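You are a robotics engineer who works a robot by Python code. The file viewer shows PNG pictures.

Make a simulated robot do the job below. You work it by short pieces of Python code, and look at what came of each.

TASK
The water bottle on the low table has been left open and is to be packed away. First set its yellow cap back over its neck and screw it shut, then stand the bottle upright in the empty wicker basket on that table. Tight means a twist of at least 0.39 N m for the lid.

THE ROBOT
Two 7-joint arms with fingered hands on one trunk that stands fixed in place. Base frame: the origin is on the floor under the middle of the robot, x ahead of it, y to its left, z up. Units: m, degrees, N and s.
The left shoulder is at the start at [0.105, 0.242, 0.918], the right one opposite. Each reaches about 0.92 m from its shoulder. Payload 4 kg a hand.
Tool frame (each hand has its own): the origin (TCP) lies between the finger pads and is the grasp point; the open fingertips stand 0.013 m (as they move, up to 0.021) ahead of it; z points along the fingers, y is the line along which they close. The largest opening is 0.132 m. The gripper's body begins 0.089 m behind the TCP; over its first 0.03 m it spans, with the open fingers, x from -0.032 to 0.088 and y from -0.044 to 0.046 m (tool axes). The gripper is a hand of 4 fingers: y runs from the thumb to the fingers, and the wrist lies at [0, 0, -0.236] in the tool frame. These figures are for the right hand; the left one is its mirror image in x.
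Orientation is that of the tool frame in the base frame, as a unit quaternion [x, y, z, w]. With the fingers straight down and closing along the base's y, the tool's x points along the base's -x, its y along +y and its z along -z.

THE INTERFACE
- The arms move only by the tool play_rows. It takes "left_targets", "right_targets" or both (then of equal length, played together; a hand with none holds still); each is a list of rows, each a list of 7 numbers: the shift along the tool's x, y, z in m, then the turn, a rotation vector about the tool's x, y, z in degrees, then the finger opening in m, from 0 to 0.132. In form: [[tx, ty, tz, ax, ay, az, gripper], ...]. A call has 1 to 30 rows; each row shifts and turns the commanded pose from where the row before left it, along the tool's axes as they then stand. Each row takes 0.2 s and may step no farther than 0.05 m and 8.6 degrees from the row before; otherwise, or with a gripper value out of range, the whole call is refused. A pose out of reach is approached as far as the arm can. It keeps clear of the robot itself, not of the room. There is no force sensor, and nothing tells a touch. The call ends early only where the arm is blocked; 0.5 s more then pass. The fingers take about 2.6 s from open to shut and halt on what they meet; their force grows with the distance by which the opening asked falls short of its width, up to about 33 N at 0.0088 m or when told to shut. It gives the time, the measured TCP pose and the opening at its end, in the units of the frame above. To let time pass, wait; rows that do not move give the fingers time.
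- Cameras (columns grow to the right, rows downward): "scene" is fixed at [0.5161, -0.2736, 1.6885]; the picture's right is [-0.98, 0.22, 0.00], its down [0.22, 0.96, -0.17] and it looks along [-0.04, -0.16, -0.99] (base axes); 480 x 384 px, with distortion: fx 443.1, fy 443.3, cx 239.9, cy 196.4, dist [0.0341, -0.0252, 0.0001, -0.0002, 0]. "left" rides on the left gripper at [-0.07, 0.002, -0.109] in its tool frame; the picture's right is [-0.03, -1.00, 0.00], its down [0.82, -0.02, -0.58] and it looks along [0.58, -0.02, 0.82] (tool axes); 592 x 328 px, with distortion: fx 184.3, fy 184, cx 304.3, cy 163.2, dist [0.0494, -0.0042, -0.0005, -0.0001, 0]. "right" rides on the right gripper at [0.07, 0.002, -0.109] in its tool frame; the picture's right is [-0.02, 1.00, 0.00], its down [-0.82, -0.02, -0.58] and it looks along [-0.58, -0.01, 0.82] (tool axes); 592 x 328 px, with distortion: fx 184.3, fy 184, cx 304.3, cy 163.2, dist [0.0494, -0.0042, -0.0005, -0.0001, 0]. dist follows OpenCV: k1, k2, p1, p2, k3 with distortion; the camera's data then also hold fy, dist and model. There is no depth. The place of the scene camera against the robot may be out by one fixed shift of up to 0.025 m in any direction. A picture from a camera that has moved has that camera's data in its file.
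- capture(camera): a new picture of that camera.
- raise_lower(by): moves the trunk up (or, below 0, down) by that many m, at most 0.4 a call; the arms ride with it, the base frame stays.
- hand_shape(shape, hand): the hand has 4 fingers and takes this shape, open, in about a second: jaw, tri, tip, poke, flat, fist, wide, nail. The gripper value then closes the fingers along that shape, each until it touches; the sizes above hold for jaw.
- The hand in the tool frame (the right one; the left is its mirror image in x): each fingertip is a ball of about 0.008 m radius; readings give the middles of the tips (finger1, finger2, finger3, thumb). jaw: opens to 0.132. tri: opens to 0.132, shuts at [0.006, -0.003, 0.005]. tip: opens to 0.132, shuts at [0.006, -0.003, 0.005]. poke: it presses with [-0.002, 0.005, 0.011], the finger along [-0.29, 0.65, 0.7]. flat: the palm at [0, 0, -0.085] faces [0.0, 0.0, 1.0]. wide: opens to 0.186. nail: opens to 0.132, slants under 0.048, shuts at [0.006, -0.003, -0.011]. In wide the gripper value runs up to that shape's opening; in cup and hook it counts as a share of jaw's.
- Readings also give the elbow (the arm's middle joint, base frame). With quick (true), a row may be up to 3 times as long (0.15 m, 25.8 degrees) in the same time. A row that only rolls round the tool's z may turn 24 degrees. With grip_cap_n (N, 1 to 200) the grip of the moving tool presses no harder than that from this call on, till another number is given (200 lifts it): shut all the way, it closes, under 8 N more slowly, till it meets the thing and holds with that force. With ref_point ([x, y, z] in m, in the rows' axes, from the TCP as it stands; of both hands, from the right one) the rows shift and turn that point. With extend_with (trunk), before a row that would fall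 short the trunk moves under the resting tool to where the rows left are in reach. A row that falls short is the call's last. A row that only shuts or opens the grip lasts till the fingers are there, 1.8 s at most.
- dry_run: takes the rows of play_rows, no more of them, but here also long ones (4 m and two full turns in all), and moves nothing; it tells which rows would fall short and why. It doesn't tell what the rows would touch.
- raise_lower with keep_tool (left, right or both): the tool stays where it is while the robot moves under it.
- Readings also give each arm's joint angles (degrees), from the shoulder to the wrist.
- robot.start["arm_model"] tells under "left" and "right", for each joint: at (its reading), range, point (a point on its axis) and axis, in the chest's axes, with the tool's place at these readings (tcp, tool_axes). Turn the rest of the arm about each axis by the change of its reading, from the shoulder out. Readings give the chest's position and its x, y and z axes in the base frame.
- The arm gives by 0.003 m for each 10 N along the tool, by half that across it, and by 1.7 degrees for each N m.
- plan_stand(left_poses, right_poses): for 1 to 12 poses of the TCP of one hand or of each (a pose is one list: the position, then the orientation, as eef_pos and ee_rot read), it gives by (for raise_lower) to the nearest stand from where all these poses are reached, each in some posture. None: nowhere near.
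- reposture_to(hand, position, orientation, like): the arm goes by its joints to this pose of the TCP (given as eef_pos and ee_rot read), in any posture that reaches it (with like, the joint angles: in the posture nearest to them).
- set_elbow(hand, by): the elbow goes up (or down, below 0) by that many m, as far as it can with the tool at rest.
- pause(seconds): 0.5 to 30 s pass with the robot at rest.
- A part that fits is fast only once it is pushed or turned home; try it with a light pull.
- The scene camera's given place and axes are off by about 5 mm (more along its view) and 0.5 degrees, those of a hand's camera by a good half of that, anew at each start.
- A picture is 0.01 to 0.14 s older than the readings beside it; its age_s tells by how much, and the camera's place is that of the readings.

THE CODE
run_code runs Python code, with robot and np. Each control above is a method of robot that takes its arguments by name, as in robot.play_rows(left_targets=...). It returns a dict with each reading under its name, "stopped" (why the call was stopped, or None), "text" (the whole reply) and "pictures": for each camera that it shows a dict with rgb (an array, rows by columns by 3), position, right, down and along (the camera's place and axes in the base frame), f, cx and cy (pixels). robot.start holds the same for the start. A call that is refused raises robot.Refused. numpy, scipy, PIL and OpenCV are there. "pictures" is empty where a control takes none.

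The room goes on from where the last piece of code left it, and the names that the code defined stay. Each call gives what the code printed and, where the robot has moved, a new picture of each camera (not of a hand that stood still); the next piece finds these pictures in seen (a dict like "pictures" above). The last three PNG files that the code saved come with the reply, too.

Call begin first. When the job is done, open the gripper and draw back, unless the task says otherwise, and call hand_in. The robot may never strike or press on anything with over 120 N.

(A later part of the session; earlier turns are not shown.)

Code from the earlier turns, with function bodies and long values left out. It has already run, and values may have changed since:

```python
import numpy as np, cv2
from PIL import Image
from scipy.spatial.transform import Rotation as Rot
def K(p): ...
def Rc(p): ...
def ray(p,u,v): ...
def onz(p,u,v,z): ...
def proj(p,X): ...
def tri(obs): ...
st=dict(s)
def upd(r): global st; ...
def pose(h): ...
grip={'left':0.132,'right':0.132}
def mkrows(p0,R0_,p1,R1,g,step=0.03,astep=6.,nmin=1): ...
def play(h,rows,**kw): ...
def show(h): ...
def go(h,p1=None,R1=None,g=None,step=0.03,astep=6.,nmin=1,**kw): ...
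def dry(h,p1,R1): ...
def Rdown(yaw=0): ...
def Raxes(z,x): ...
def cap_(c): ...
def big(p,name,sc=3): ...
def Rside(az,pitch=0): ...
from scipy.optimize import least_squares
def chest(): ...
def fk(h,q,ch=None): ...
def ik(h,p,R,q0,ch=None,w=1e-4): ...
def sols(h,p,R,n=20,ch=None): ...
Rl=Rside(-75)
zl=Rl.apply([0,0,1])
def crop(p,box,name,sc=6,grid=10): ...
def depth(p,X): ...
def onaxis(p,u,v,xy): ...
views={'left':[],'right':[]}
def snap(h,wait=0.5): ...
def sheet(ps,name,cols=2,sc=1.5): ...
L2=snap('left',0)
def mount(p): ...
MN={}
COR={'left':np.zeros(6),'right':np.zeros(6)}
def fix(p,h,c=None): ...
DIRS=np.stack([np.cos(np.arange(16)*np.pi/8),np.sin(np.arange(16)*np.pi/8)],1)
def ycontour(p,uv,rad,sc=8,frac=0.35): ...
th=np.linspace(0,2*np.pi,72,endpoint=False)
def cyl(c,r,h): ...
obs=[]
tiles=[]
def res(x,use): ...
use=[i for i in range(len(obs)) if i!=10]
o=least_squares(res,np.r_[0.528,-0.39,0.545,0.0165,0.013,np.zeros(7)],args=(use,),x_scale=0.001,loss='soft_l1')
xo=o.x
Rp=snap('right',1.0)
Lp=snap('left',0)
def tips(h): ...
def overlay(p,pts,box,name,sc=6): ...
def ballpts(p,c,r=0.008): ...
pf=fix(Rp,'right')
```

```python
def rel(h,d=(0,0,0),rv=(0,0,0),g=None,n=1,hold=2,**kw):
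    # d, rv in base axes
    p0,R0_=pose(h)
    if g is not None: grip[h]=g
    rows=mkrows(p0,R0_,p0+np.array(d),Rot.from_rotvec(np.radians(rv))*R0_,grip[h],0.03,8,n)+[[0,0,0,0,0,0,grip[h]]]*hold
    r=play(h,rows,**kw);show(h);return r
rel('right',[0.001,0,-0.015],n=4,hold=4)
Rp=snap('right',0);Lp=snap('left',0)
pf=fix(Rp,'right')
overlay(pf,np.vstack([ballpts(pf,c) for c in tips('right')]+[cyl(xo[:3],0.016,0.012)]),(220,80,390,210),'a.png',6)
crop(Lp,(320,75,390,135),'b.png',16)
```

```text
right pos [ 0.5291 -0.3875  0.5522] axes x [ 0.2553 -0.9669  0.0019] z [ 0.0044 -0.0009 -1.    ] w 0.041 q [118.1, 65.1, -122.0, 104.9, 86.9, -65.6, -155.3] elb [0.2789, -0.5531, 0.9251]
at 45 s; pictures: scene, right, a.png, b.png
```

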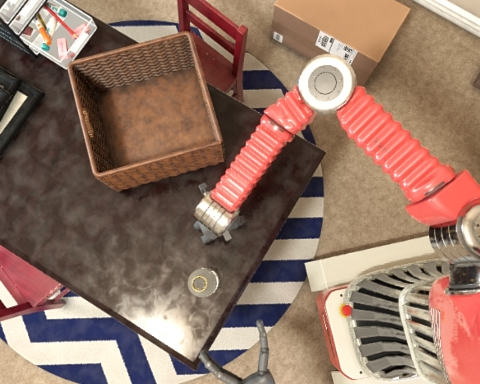

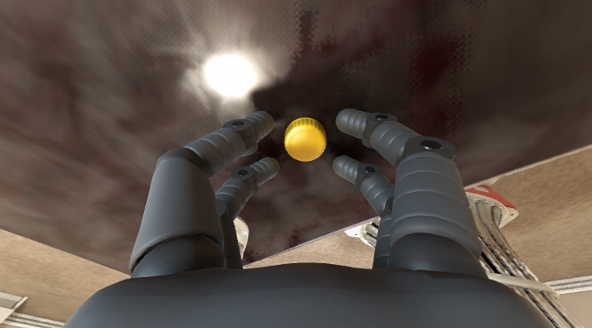

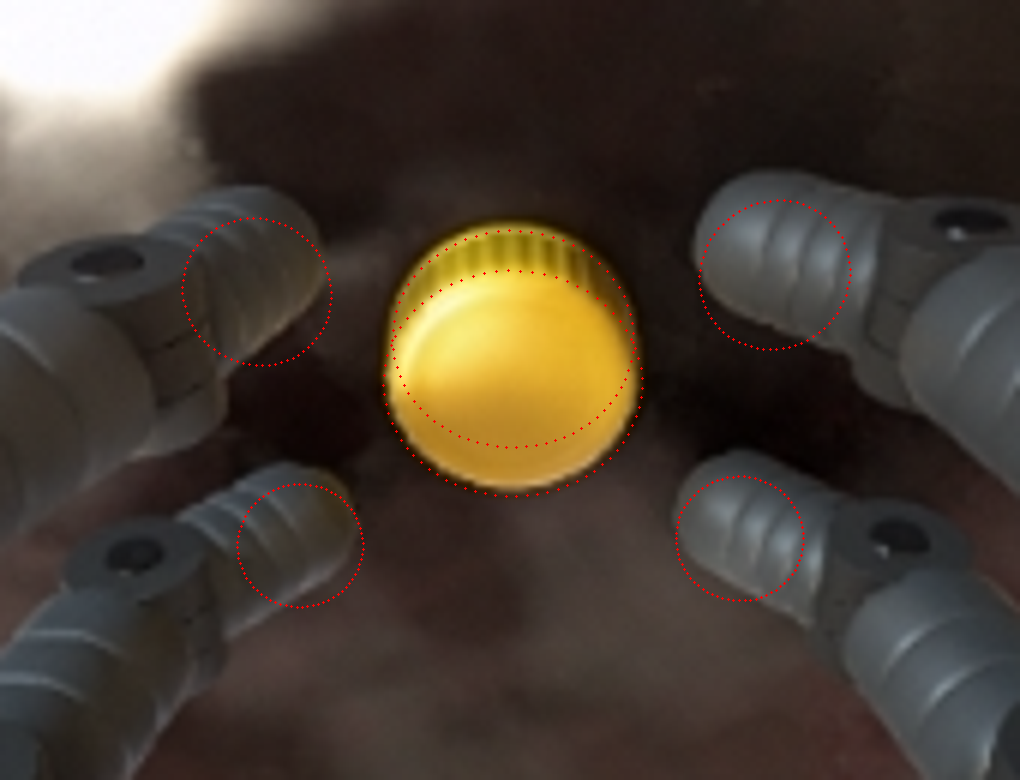

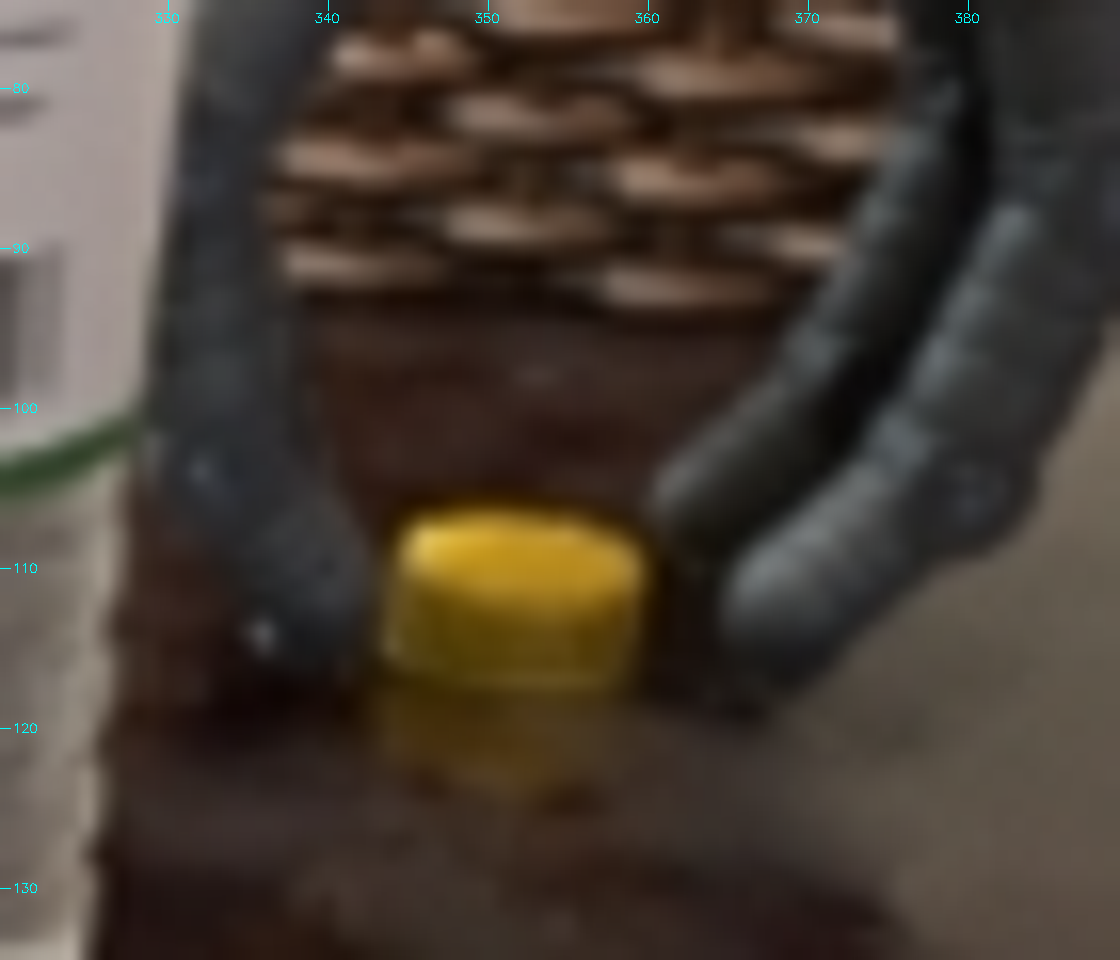

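```python
for i in range(2):
    rel('right',[0,0,-0.002],n=1,hold=3);print(st['right_fingertips'])
Rp=snap('right',0);Lp=snap('left',0)
crop(Rp,(220,80,390,210),'a.png',6)
crop(Lp,(320,75,390,135),'b.png',16)
```

```text
right pos [ 0.5308 -0.3887  0.5504] axes x [ 0.2553 -0.9669  0.0019] z [ 0.0044 -0.0009 -1.    ] w 0.041 q [117.9, 65.0, -122.0, 104.7, 86.9, -65.4, -155.4] elb [0.2802, -0.5514, 0.9286]
[[0.0182, 0.0286, 0.0054], [-0.0177, 0.028, 0.0046], [-0.0177, -0.0287, 0.0052], [0.018, -0.0284, 0.0051]]
right pos [ 0.5298 -0.3898  0.5482] axes x [ 0.2553 -0.9669  0.0019] z [ 0.0044 -0.0009 -1.    ] w 0.041 q [117.6, 65.0, -122.0, 104.6, 86.7, -65.1, -155.4] elb [0.2759, -0.5522, 0.9262]
[[0.0182, 0.0286, 0.0054], [-0.0177, 0.028, 0.0046], [-0.0177, -0.0287, 0.0052], [0.018, -0.0284, 0.0051]]
at 47 s; pictures: scene, right, a.png, b.png
```

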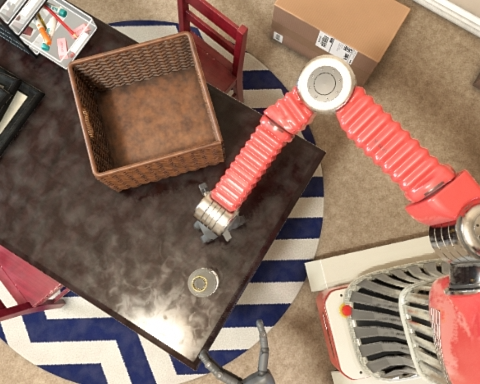

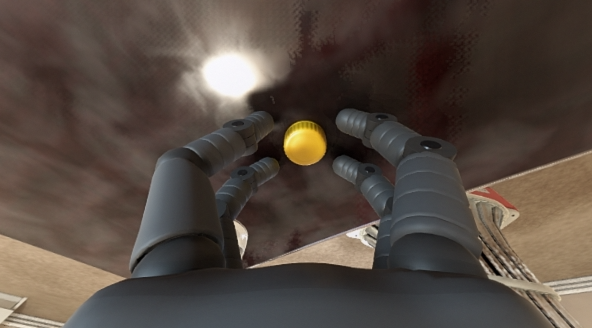

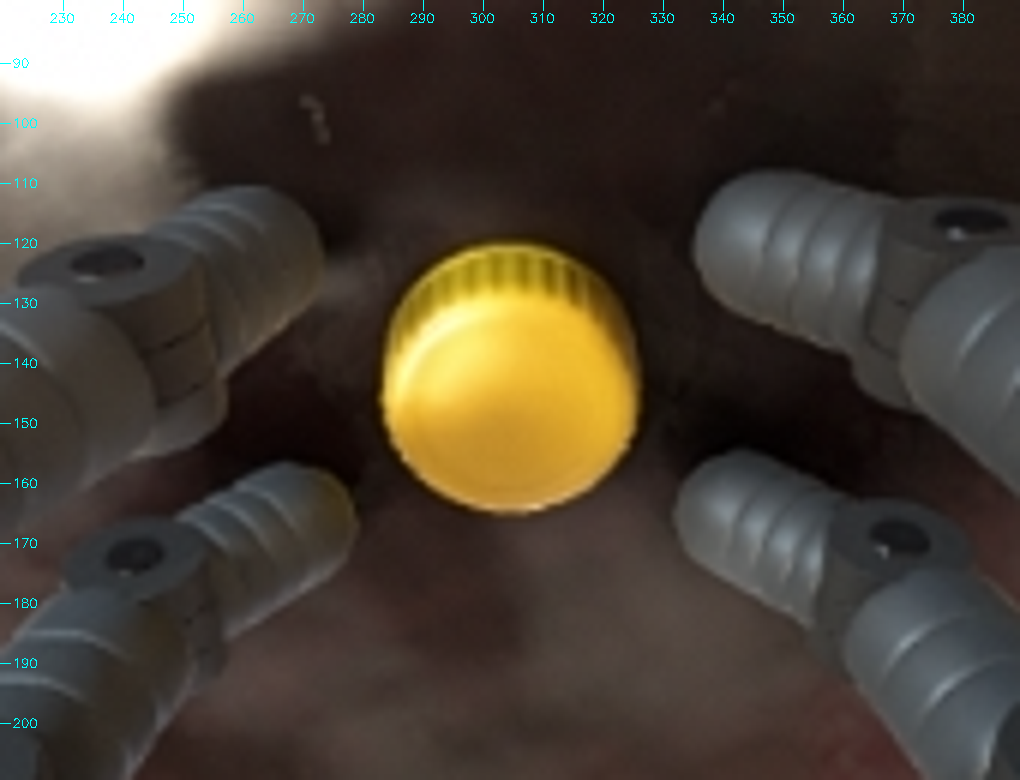

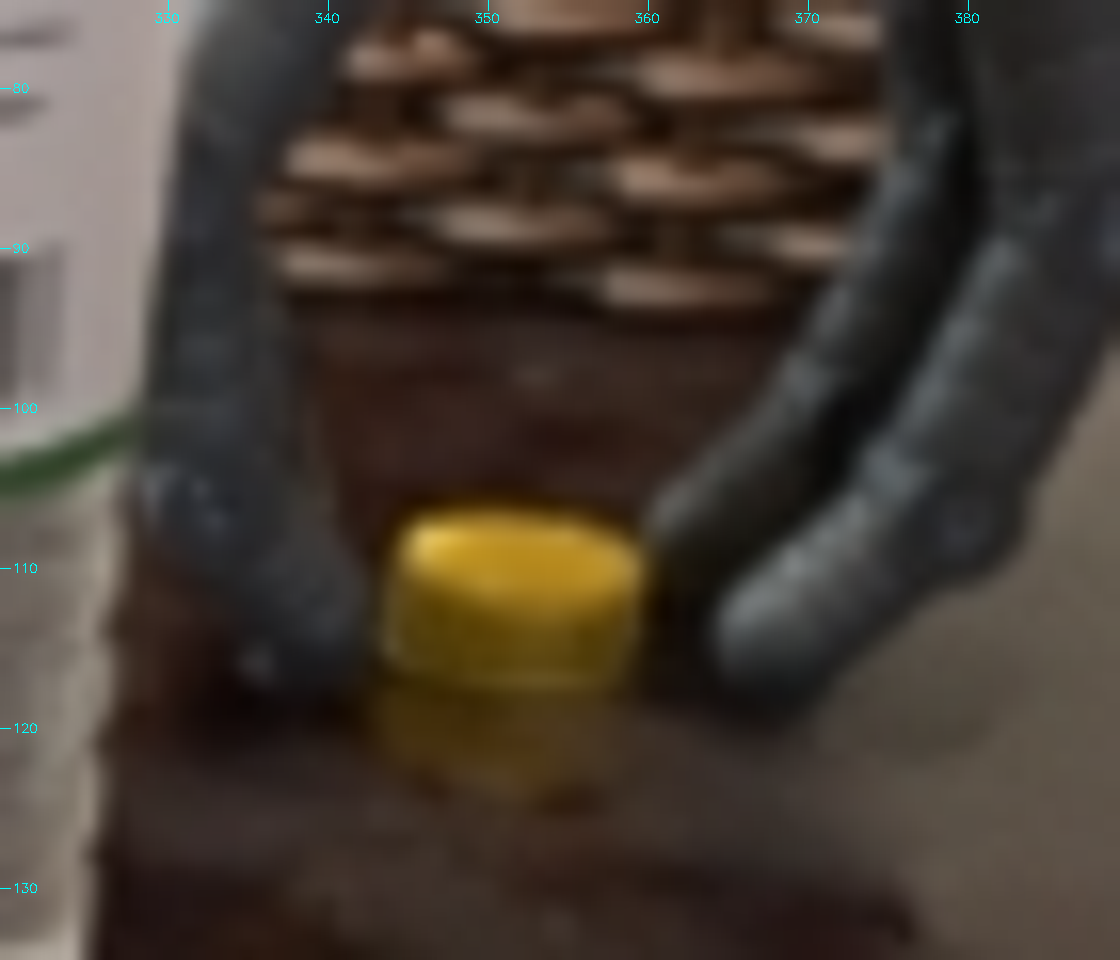

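```python
def fkp(h):
    p,R,_=fk(h,st[h+'_joint angles']);return p,R
f0=np.array(st['right_fingertips']);print(fkp('right')[0])
for i in range(3):
    rel('right',[0,0,-0.001],n=1,hold=3);print(fkp('right')[0],st['right_fingertips'])
    if np.abs(np.array(st['right_fingertips'])-f0).max()>0.00015: break
Rp=snap('right',0);Lp=snap('left',0)
crop(Rp,(220,80,390,210),'a.png',6)
crop(Lp,(320,75,390,135),'b.png',16)
```

```text
[ 0.5303 -0.3891  0.5502]
right pos [ 0.5313 -0.3899  0.5481] axes x [ 0.2553 -0.9669  0.0004] z [ 0.0028  0.0004 -1.    ] w 0.0413 q [117.5, 64.9, -122.0, 104.3, 86.8, -65.1, -155.5] elb [0.2821, -0.5507, 0.9244]
[ 0.5308 -0.3899  0.5497] [[0.0182, 0.0286, 0.0054], [-0.0177, 0.028, 0.0046], [-0.0177, -0.0287, 0.0052], [0.018, -0.0284, 0.0051]]
right pos [ 0.5316 -0.3898  0.5478] axes x [ 0.2553 -0.9668 -0.004 ] z [ 0.0009  0.0044 -1.    ] w 0.0418 q [117.3, 64.8, -121.8, 103.9, 87.5, -65.1, -156.1] elb [0.2804, -0.5503, 0.9217]
[ 0.5309 -0.3892  0.5493] [[0.0182, 0.0286, 0.0054], [-0.0177, 0.028, 0.0046], [-0.0177, -0.0287, 0.0052], [0.018, -0.0284, 0.0051]]
right pos [ 0.5319 -0.3886  0.5489] axes x [ 0.2553 -0.9668 -0.004 ] z [ 0.0009  0.0044 -1.    ] w 0.0418 q [117.3, 64.7, -121.8, 103.8, 87.5, -65.1, -156.1] elb [0.2804, -0.5503, 0.9217]
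[ 0.5314 -0.3891  0.5495] [[0.0182, 0.0286, 0.0054], [-0.0177, 0.028, 0.0046], [-0.0177, -0.0287, 0.0052], [0.018, -0.0284, 0.0051]]
at 50 s; pictures: scene, left, a.png, b.png
```

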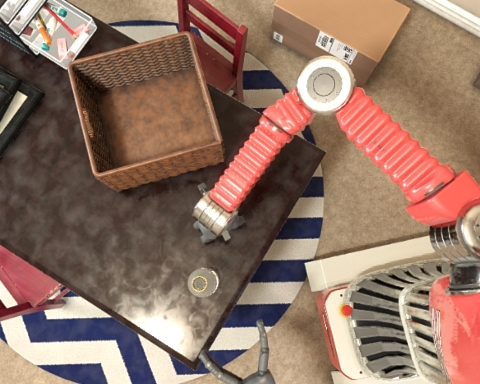

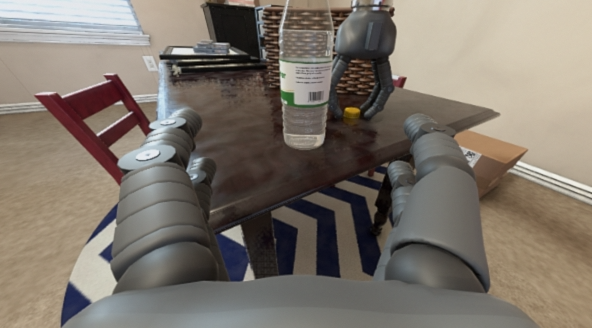

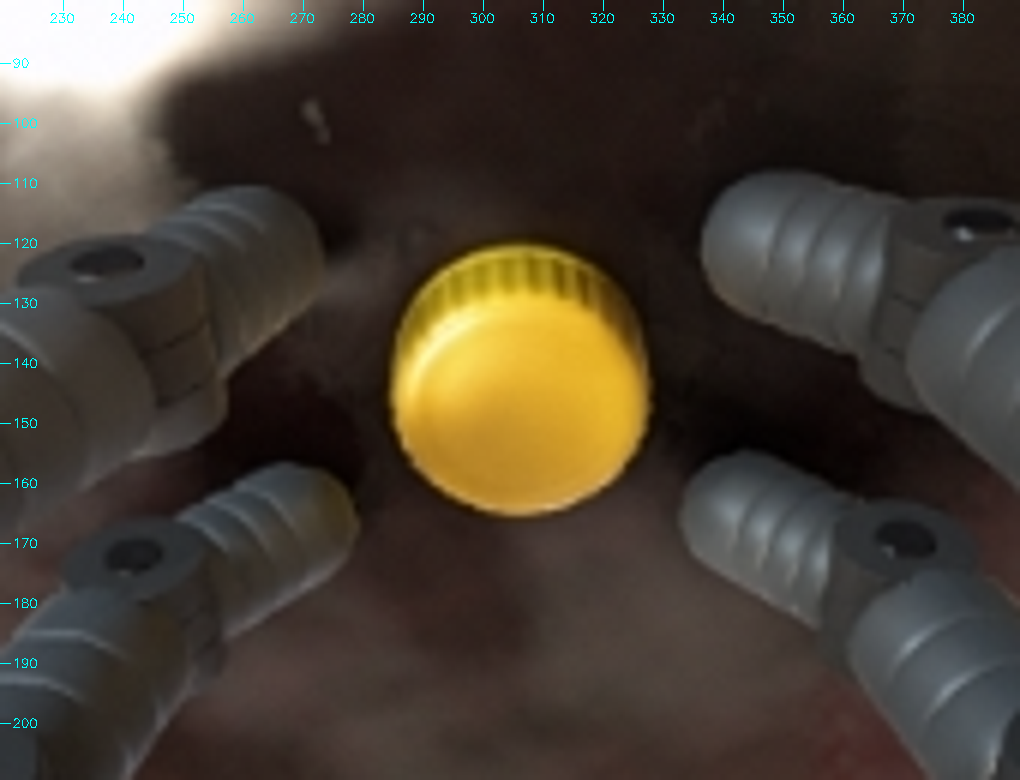

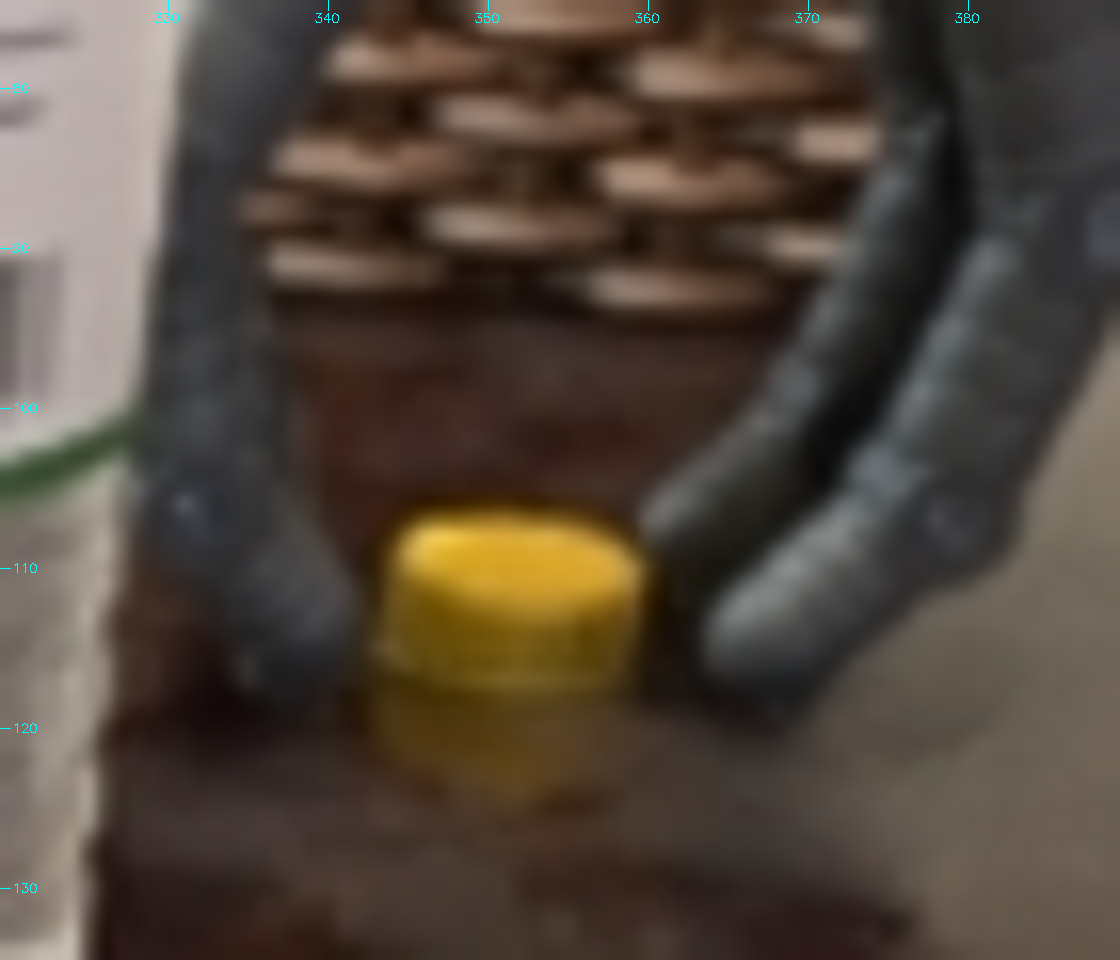

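```python
ZT=0.535
rel('right',[0,0,0.003],n=1,hold=3);print(fkp('right')[0])
grip['right']=0.0
r=play('right',[[0,0,0,0,0,0,0.0]]*2,grip_cap_n=12);show('right');print(st['right_fingertips'])
Rp=snap('right',0.5);Lp=snap('left',0);show('right');print(st['right_fingertips'])
crop(Rp,(220,80,390,210),'a.png',6)
crop(Lp,(320,75,390,135),'b.png',16)
```

```text
right pos [ 0.531  -0.389   0.5484] axes x [ 0.2553 -0.9668 -0.004 ] z [ 0.0009  0.0044 -1.    ] w 0.0417 q [117.4, 65.0, -121.7, 104.1, 87.3, -65.0, -156.0] elb [0.2797, -0.5546, 0.9262]
[ 0.5318 -0.3893  0.5503]
right pos [ 0.531  -0.3891  0.5482] axes x [ 0.2553 -0.9668 -0.004 ] z [ 0.0009  0.0044 -1.    ] w 0.005 q [117.4, 65.0, -121.7, 104.1, 87.3, -65.0, -156.0] elb [0.2797, -0.5546, 0.9262]
[[0.0179, 0.0085, 0.0036], [-0.0184, 0.009, 0.0046], [-0.0177, -0.0097, 0.0043], [0.0191, -0.0085, 0.0033]]
right pos [ 0.531  -0.389   0.5482] axes x [ 0.2553 -0.9668 -0.004 ] z [ 0.0009  0.0044 -1.    ] w 0.0051 q [117.4, 65.0, -121.7, 104.1, 87.3, -65.0, -156.0] elb [0.2797, -0.5546, 0.9262]
[[0.0179, 0.0085, 0.0036], [-0.0179, 0.0086, 0.0045], [-0.0184, -0.0091, 0.0046], [0.0199, -0.007, 0.0042]]
at 54 s; pictures: scene, right, left, a.png, b.png
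```

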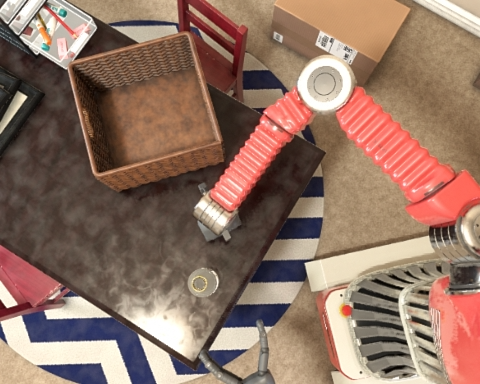

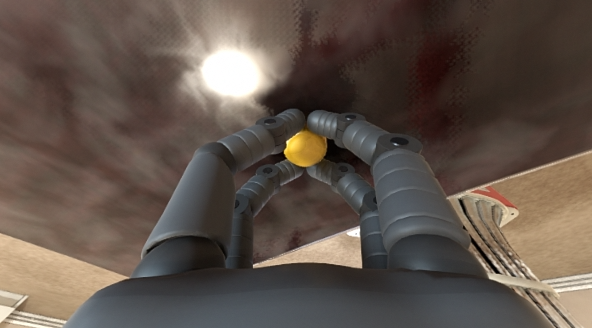

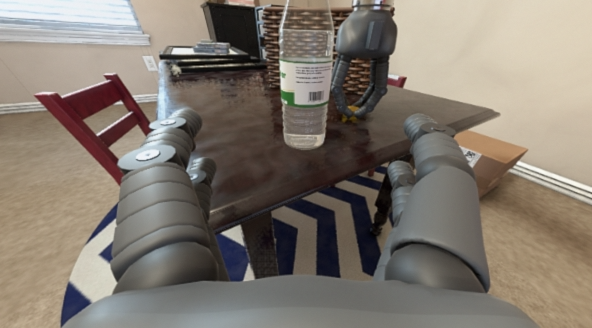

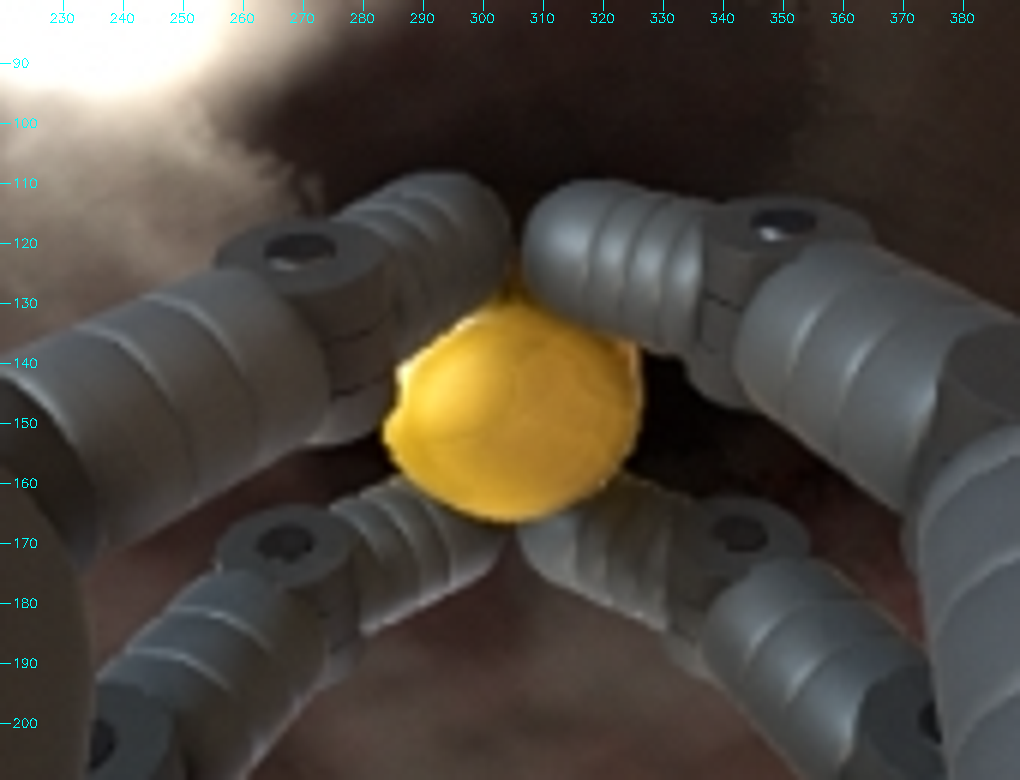

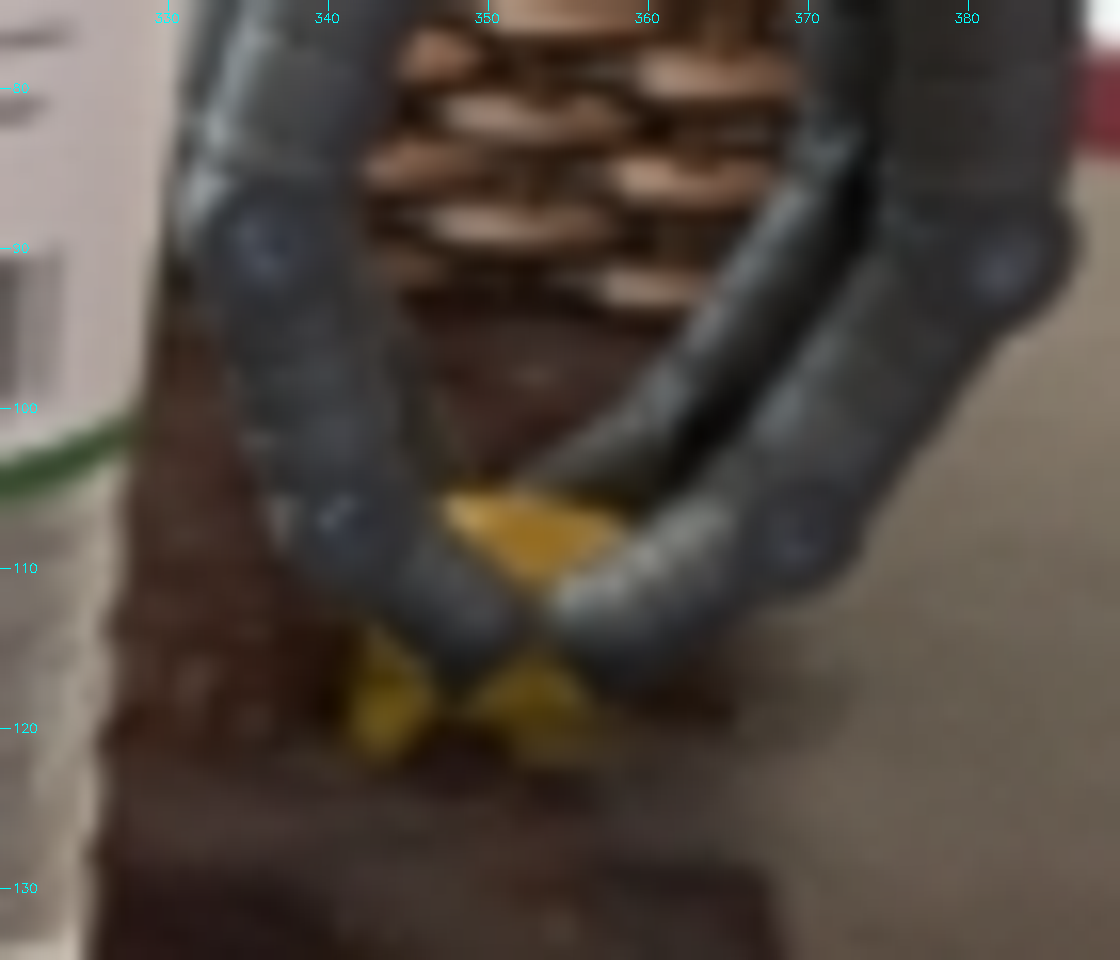

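```python
rel('right',[0,0,0.03],n=5,hold=3);print(st['right_fingertips'])
Rp=snap('right',0);Lp=snap('left',0)
crop(Rp,(250,95,360,195),'a.png',8)
crop(Lp,(320,60,390,135),'b.png',14)
```

```text
right pos [ 0.5311 -0.3892  0.5785] axes x [ 0.2553 -0.9668 -0.004 ] z [ 0.0009  0.0044 -1.    ] w 0.0051 q [122.4, 66.2, -122.4, 106.0, 89.5, -68.4, -156.4] elb [0.2729, -0.5554, 0.9338]
[[0.0179, 0.0085, 0.0036], [-0.0179, 0.0086, 0.0045], [-0.0184, -0.0091, 0.0046], [0.0199, -0.007, 0.0042]]
at 55 s; pictures: scene, right, a.png, b.png
```

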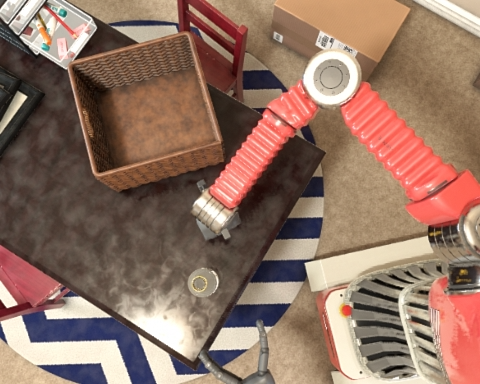

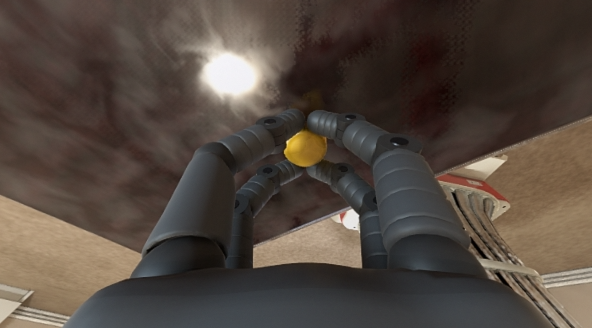

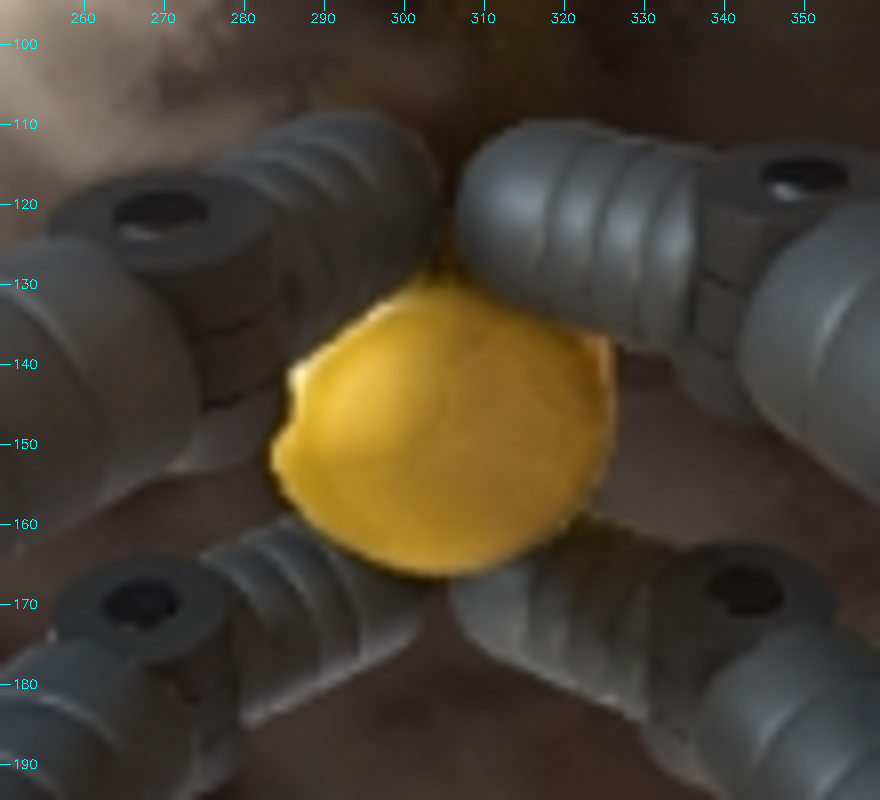

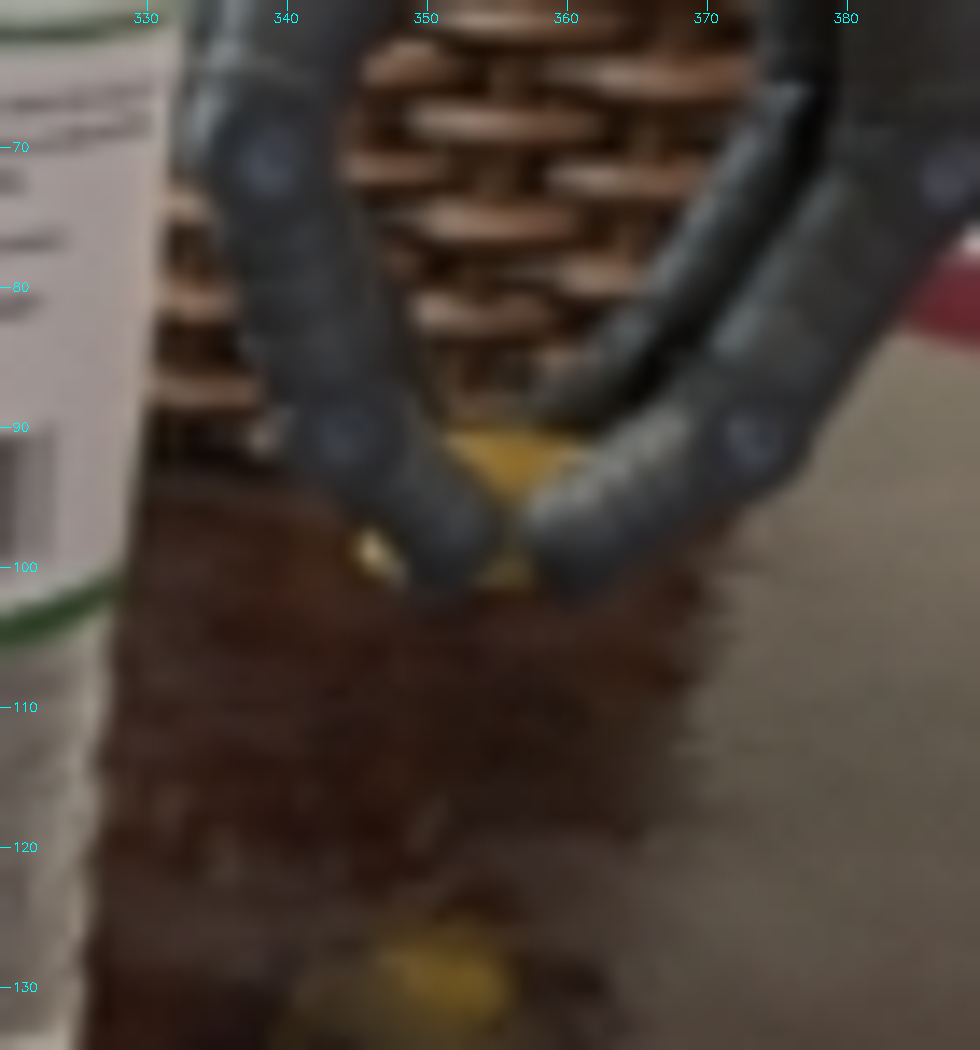

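```python
go('right',[0.53,-0.389,0.86],Rdown(105),step=0.025)
go('left',np.array([0.597,-0.255,0.70])-0.13*zl,Rl,step=0.02)
go('right',[0.597,-0.255,0.86],Rdown(105),step=0.02)
Ra=snap('right',0.5);La=snap('left',0)
print(st['right_fingertips'])
big(Ra,'a.png');big(La,'b.png')
```

```text
right pos [ 0.5299 -0.3889  0.8611] axes x [ 0.2553 -0.9669  0.0032] z [ 0.0032 -0.0024 -1.    ] w 0.0 q [144.6, 64.6, -106.5, 100.6, 107.4, -102.6, -159.0] elb [0.2546, -0.5439, 1.0183]
left pos [ 0.5632 -0.1294  0.7015] axes x [-0.0009 -0.0011 -1.    ] z [ 0.2588 -0.9659  0.0009] w 0.1318 q [79.1, 31.3, -87.0, 103.5, -134.4, -6.8, -74.2] elb [0.3791, 0.397, 0.7538]
right pos [ 0.5966 -0.2545  0.8588] axes x [ 0.2635 -0.9647  0.0012] z [-0.0012 -0.0016 -1.    ] w 0.0 q [140.9, 43.3, -106.6, 90.9, 112.4, -95.5, -149.9] elb [0.3478, -0.4643, 1.0554]
[[0.0175, 0.0045, 0.0046], [-0.0176, 0.0033, 0.0039], [-0.0181, -0.0049, 0.0037], [0.0196, -0.0035, 0.0052]]
at 62 s; pictures: scene, right, left, a.png, b.png
```

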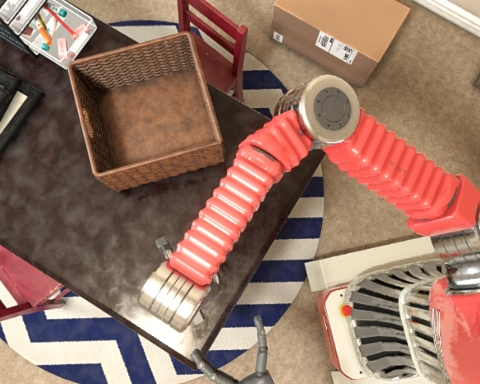

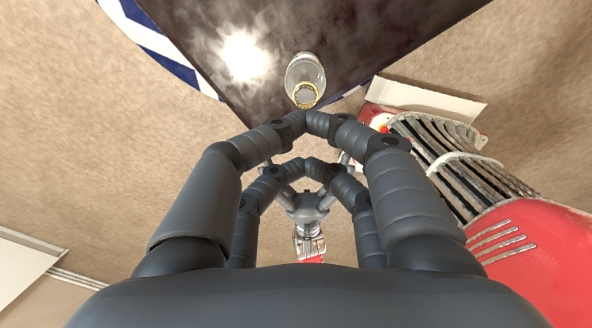

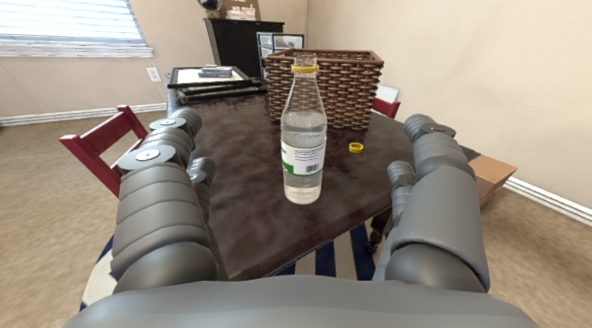

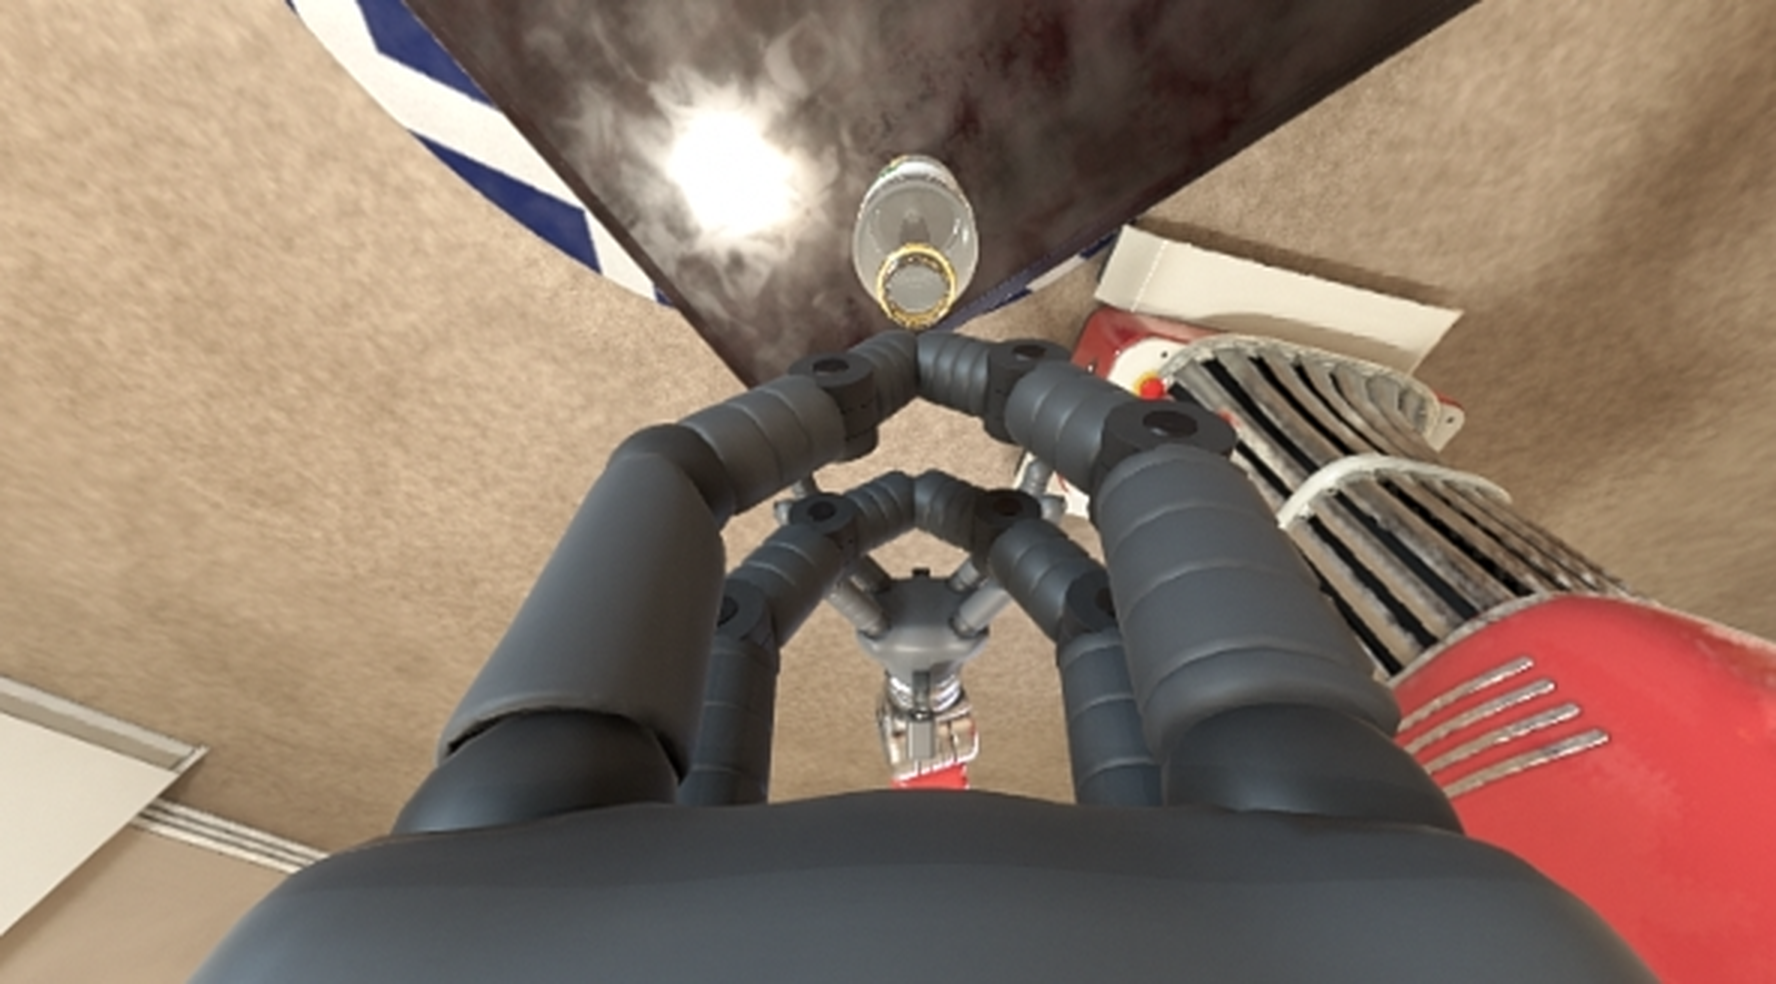

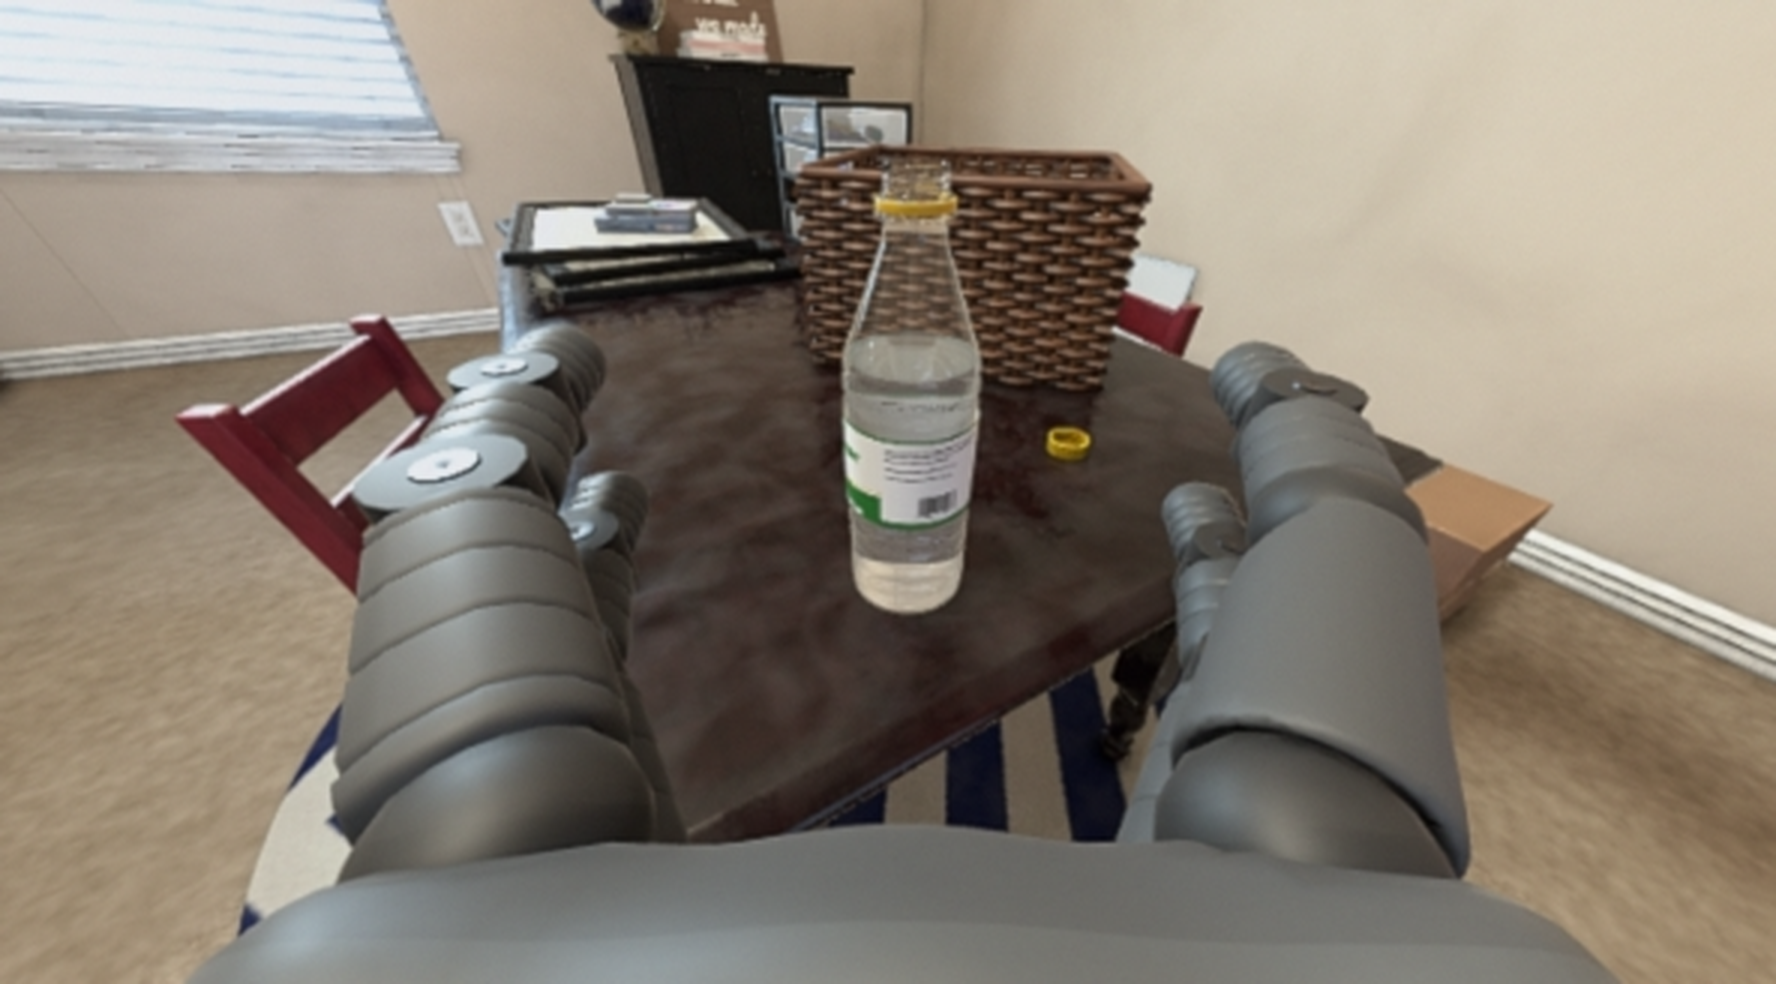

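```python
crop(La,(335,130,380,165),'a.png',16)
go('right',[0.51,-0.40,0.86],Rdown(105),g=0.06,step=0.025,grip_cap_n=200)
go('right',[0.51,-0.40,0.70],Rdown(105),g=0.06,step=0.025)
ps=[snap('right',0.5)]
for shp in('tip','tri','nail'):
    r=upd(robot.hand_shape(shape=shp,hand='right'));print(shp,st['right_gripper_width'],st['right_fingertips'])
    for g in(0.05,0.03,0.012):
        play('right',[[0,0,0,0,0,0,g]]*2);print('  ',g,st['right_gripper_width'],st['right_fingertips'])
        if g==0.03: ps.append(snap('right',0))
sheet(ps,'b.png')
```

```text
right pos [ 0.5098 -0.3967  0.8621] axes x [ 0.2634 -0.9647 -0.0032] z [-0.0032  0.0024 -1.    ] w 0.0596 q [148.5, 67.5, -108.2, 103.5, 108.6, -104.2, -159.3] elb [0.2403, -0.5565, 1.0123]
right pos [ 0.5096 -0.4001  0.6968] axes x [ 0.2538 -0.9673  0.0012] z [-0.0012 -0.0016 -1.    ] w 0.0596 q [133.0, 72.8, -115.5, 111.4, 95.4, -85.1, -157.9] elb [0.2291, -0.5734, 0.96]
tip 0.126 [[0.0184, 0.0739, 0.0047], [-0.0181, 0.0727, 0.005], [-0.0185, -0.0742, 0.0056], [0.0191, -0.0731, 0.0058]]
   0.05 0.0504 [[0.0184, 0.0333, 0.0049], [-0.0187, 0.0319, 0.0053], [-0.0188, -0.0331, 0.0055], [0.0199, -0.0326, 0.0049]]
   0.03 0.0295 [[0.0172, 0.0236, 0.0054], [-0.0183, 0.0221, 0.0052], [-0.0182, -0.0216, 0.0046], [0.0192, -0.0231, 0.0049]]
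   0.012 0.0123 [[0.018, 0.0134, 0.0056], [-0.0182, 0.0137, 0.0051], [-0.0173, -0.014, 0.0055], [0.0191, -0.0142, 0.005]]
tri 0.1225 [[0.0178, 0.0721, 0.0069], [-0.0179, 0.0728, 0.0056], [-0.0185, -0.0725, 0.0047], [0.019, -0.074, 0.0045]]
   0.05 0.0487 [[0.0176, 0.0318, 0.0049], [-0.0181, 0.0326, 0.005], [-0.0183, -0.0319, 0.0047], [0.0189, -0.0326, 0.005]]
   0.03 0.0296 [[0.0175, 0.0217, 0.0046], [-0.0169, 0.0219, 0.0048], [-0.0175, -0.0218, 0.0055], [0.0191, -0.023, 0.0049]]
   0.012 0.011 [[0.0178, 0.0103, 0.004], [-0.0176, 0.0109, 0.0061], [-0.018, -0.011, 0.0039], [0.0188, -0.013, 0.0051]]
nail 0.124 [[0.0179, 0.0727, 0.0052], [-0.0179, 0.0734, 0.0065], [-0.0182, -0.0734, 0.0043], [0.0197, -0.0733, 0.0061]]
   0.05 0.0501 [[0.0174, 0.0335, -0.0083], [-0.0177, 0.0325, -0.0085], [-0.0183, -0.0324, -0.009], [0.0192, -0.033, -0.0091]]
   0.03 0.0292 [[0.018, 0.0218, -0.0111], [-0.0182, 0.0225, -0.0116], [-0.0179, -0.0219, -0.011], [0.0193, -0.0226, -0.0099]]
   0.012 0.0103 [[0.0184, 0.012, -0.0105], [-0.0176, 0.013, -0.0113], [-0.0173, -0.0129, -0.0111], [0.0188, -0.0141, -0.0114]]
at 85 s; pictures: scene, right, left, a.png, b.png
```

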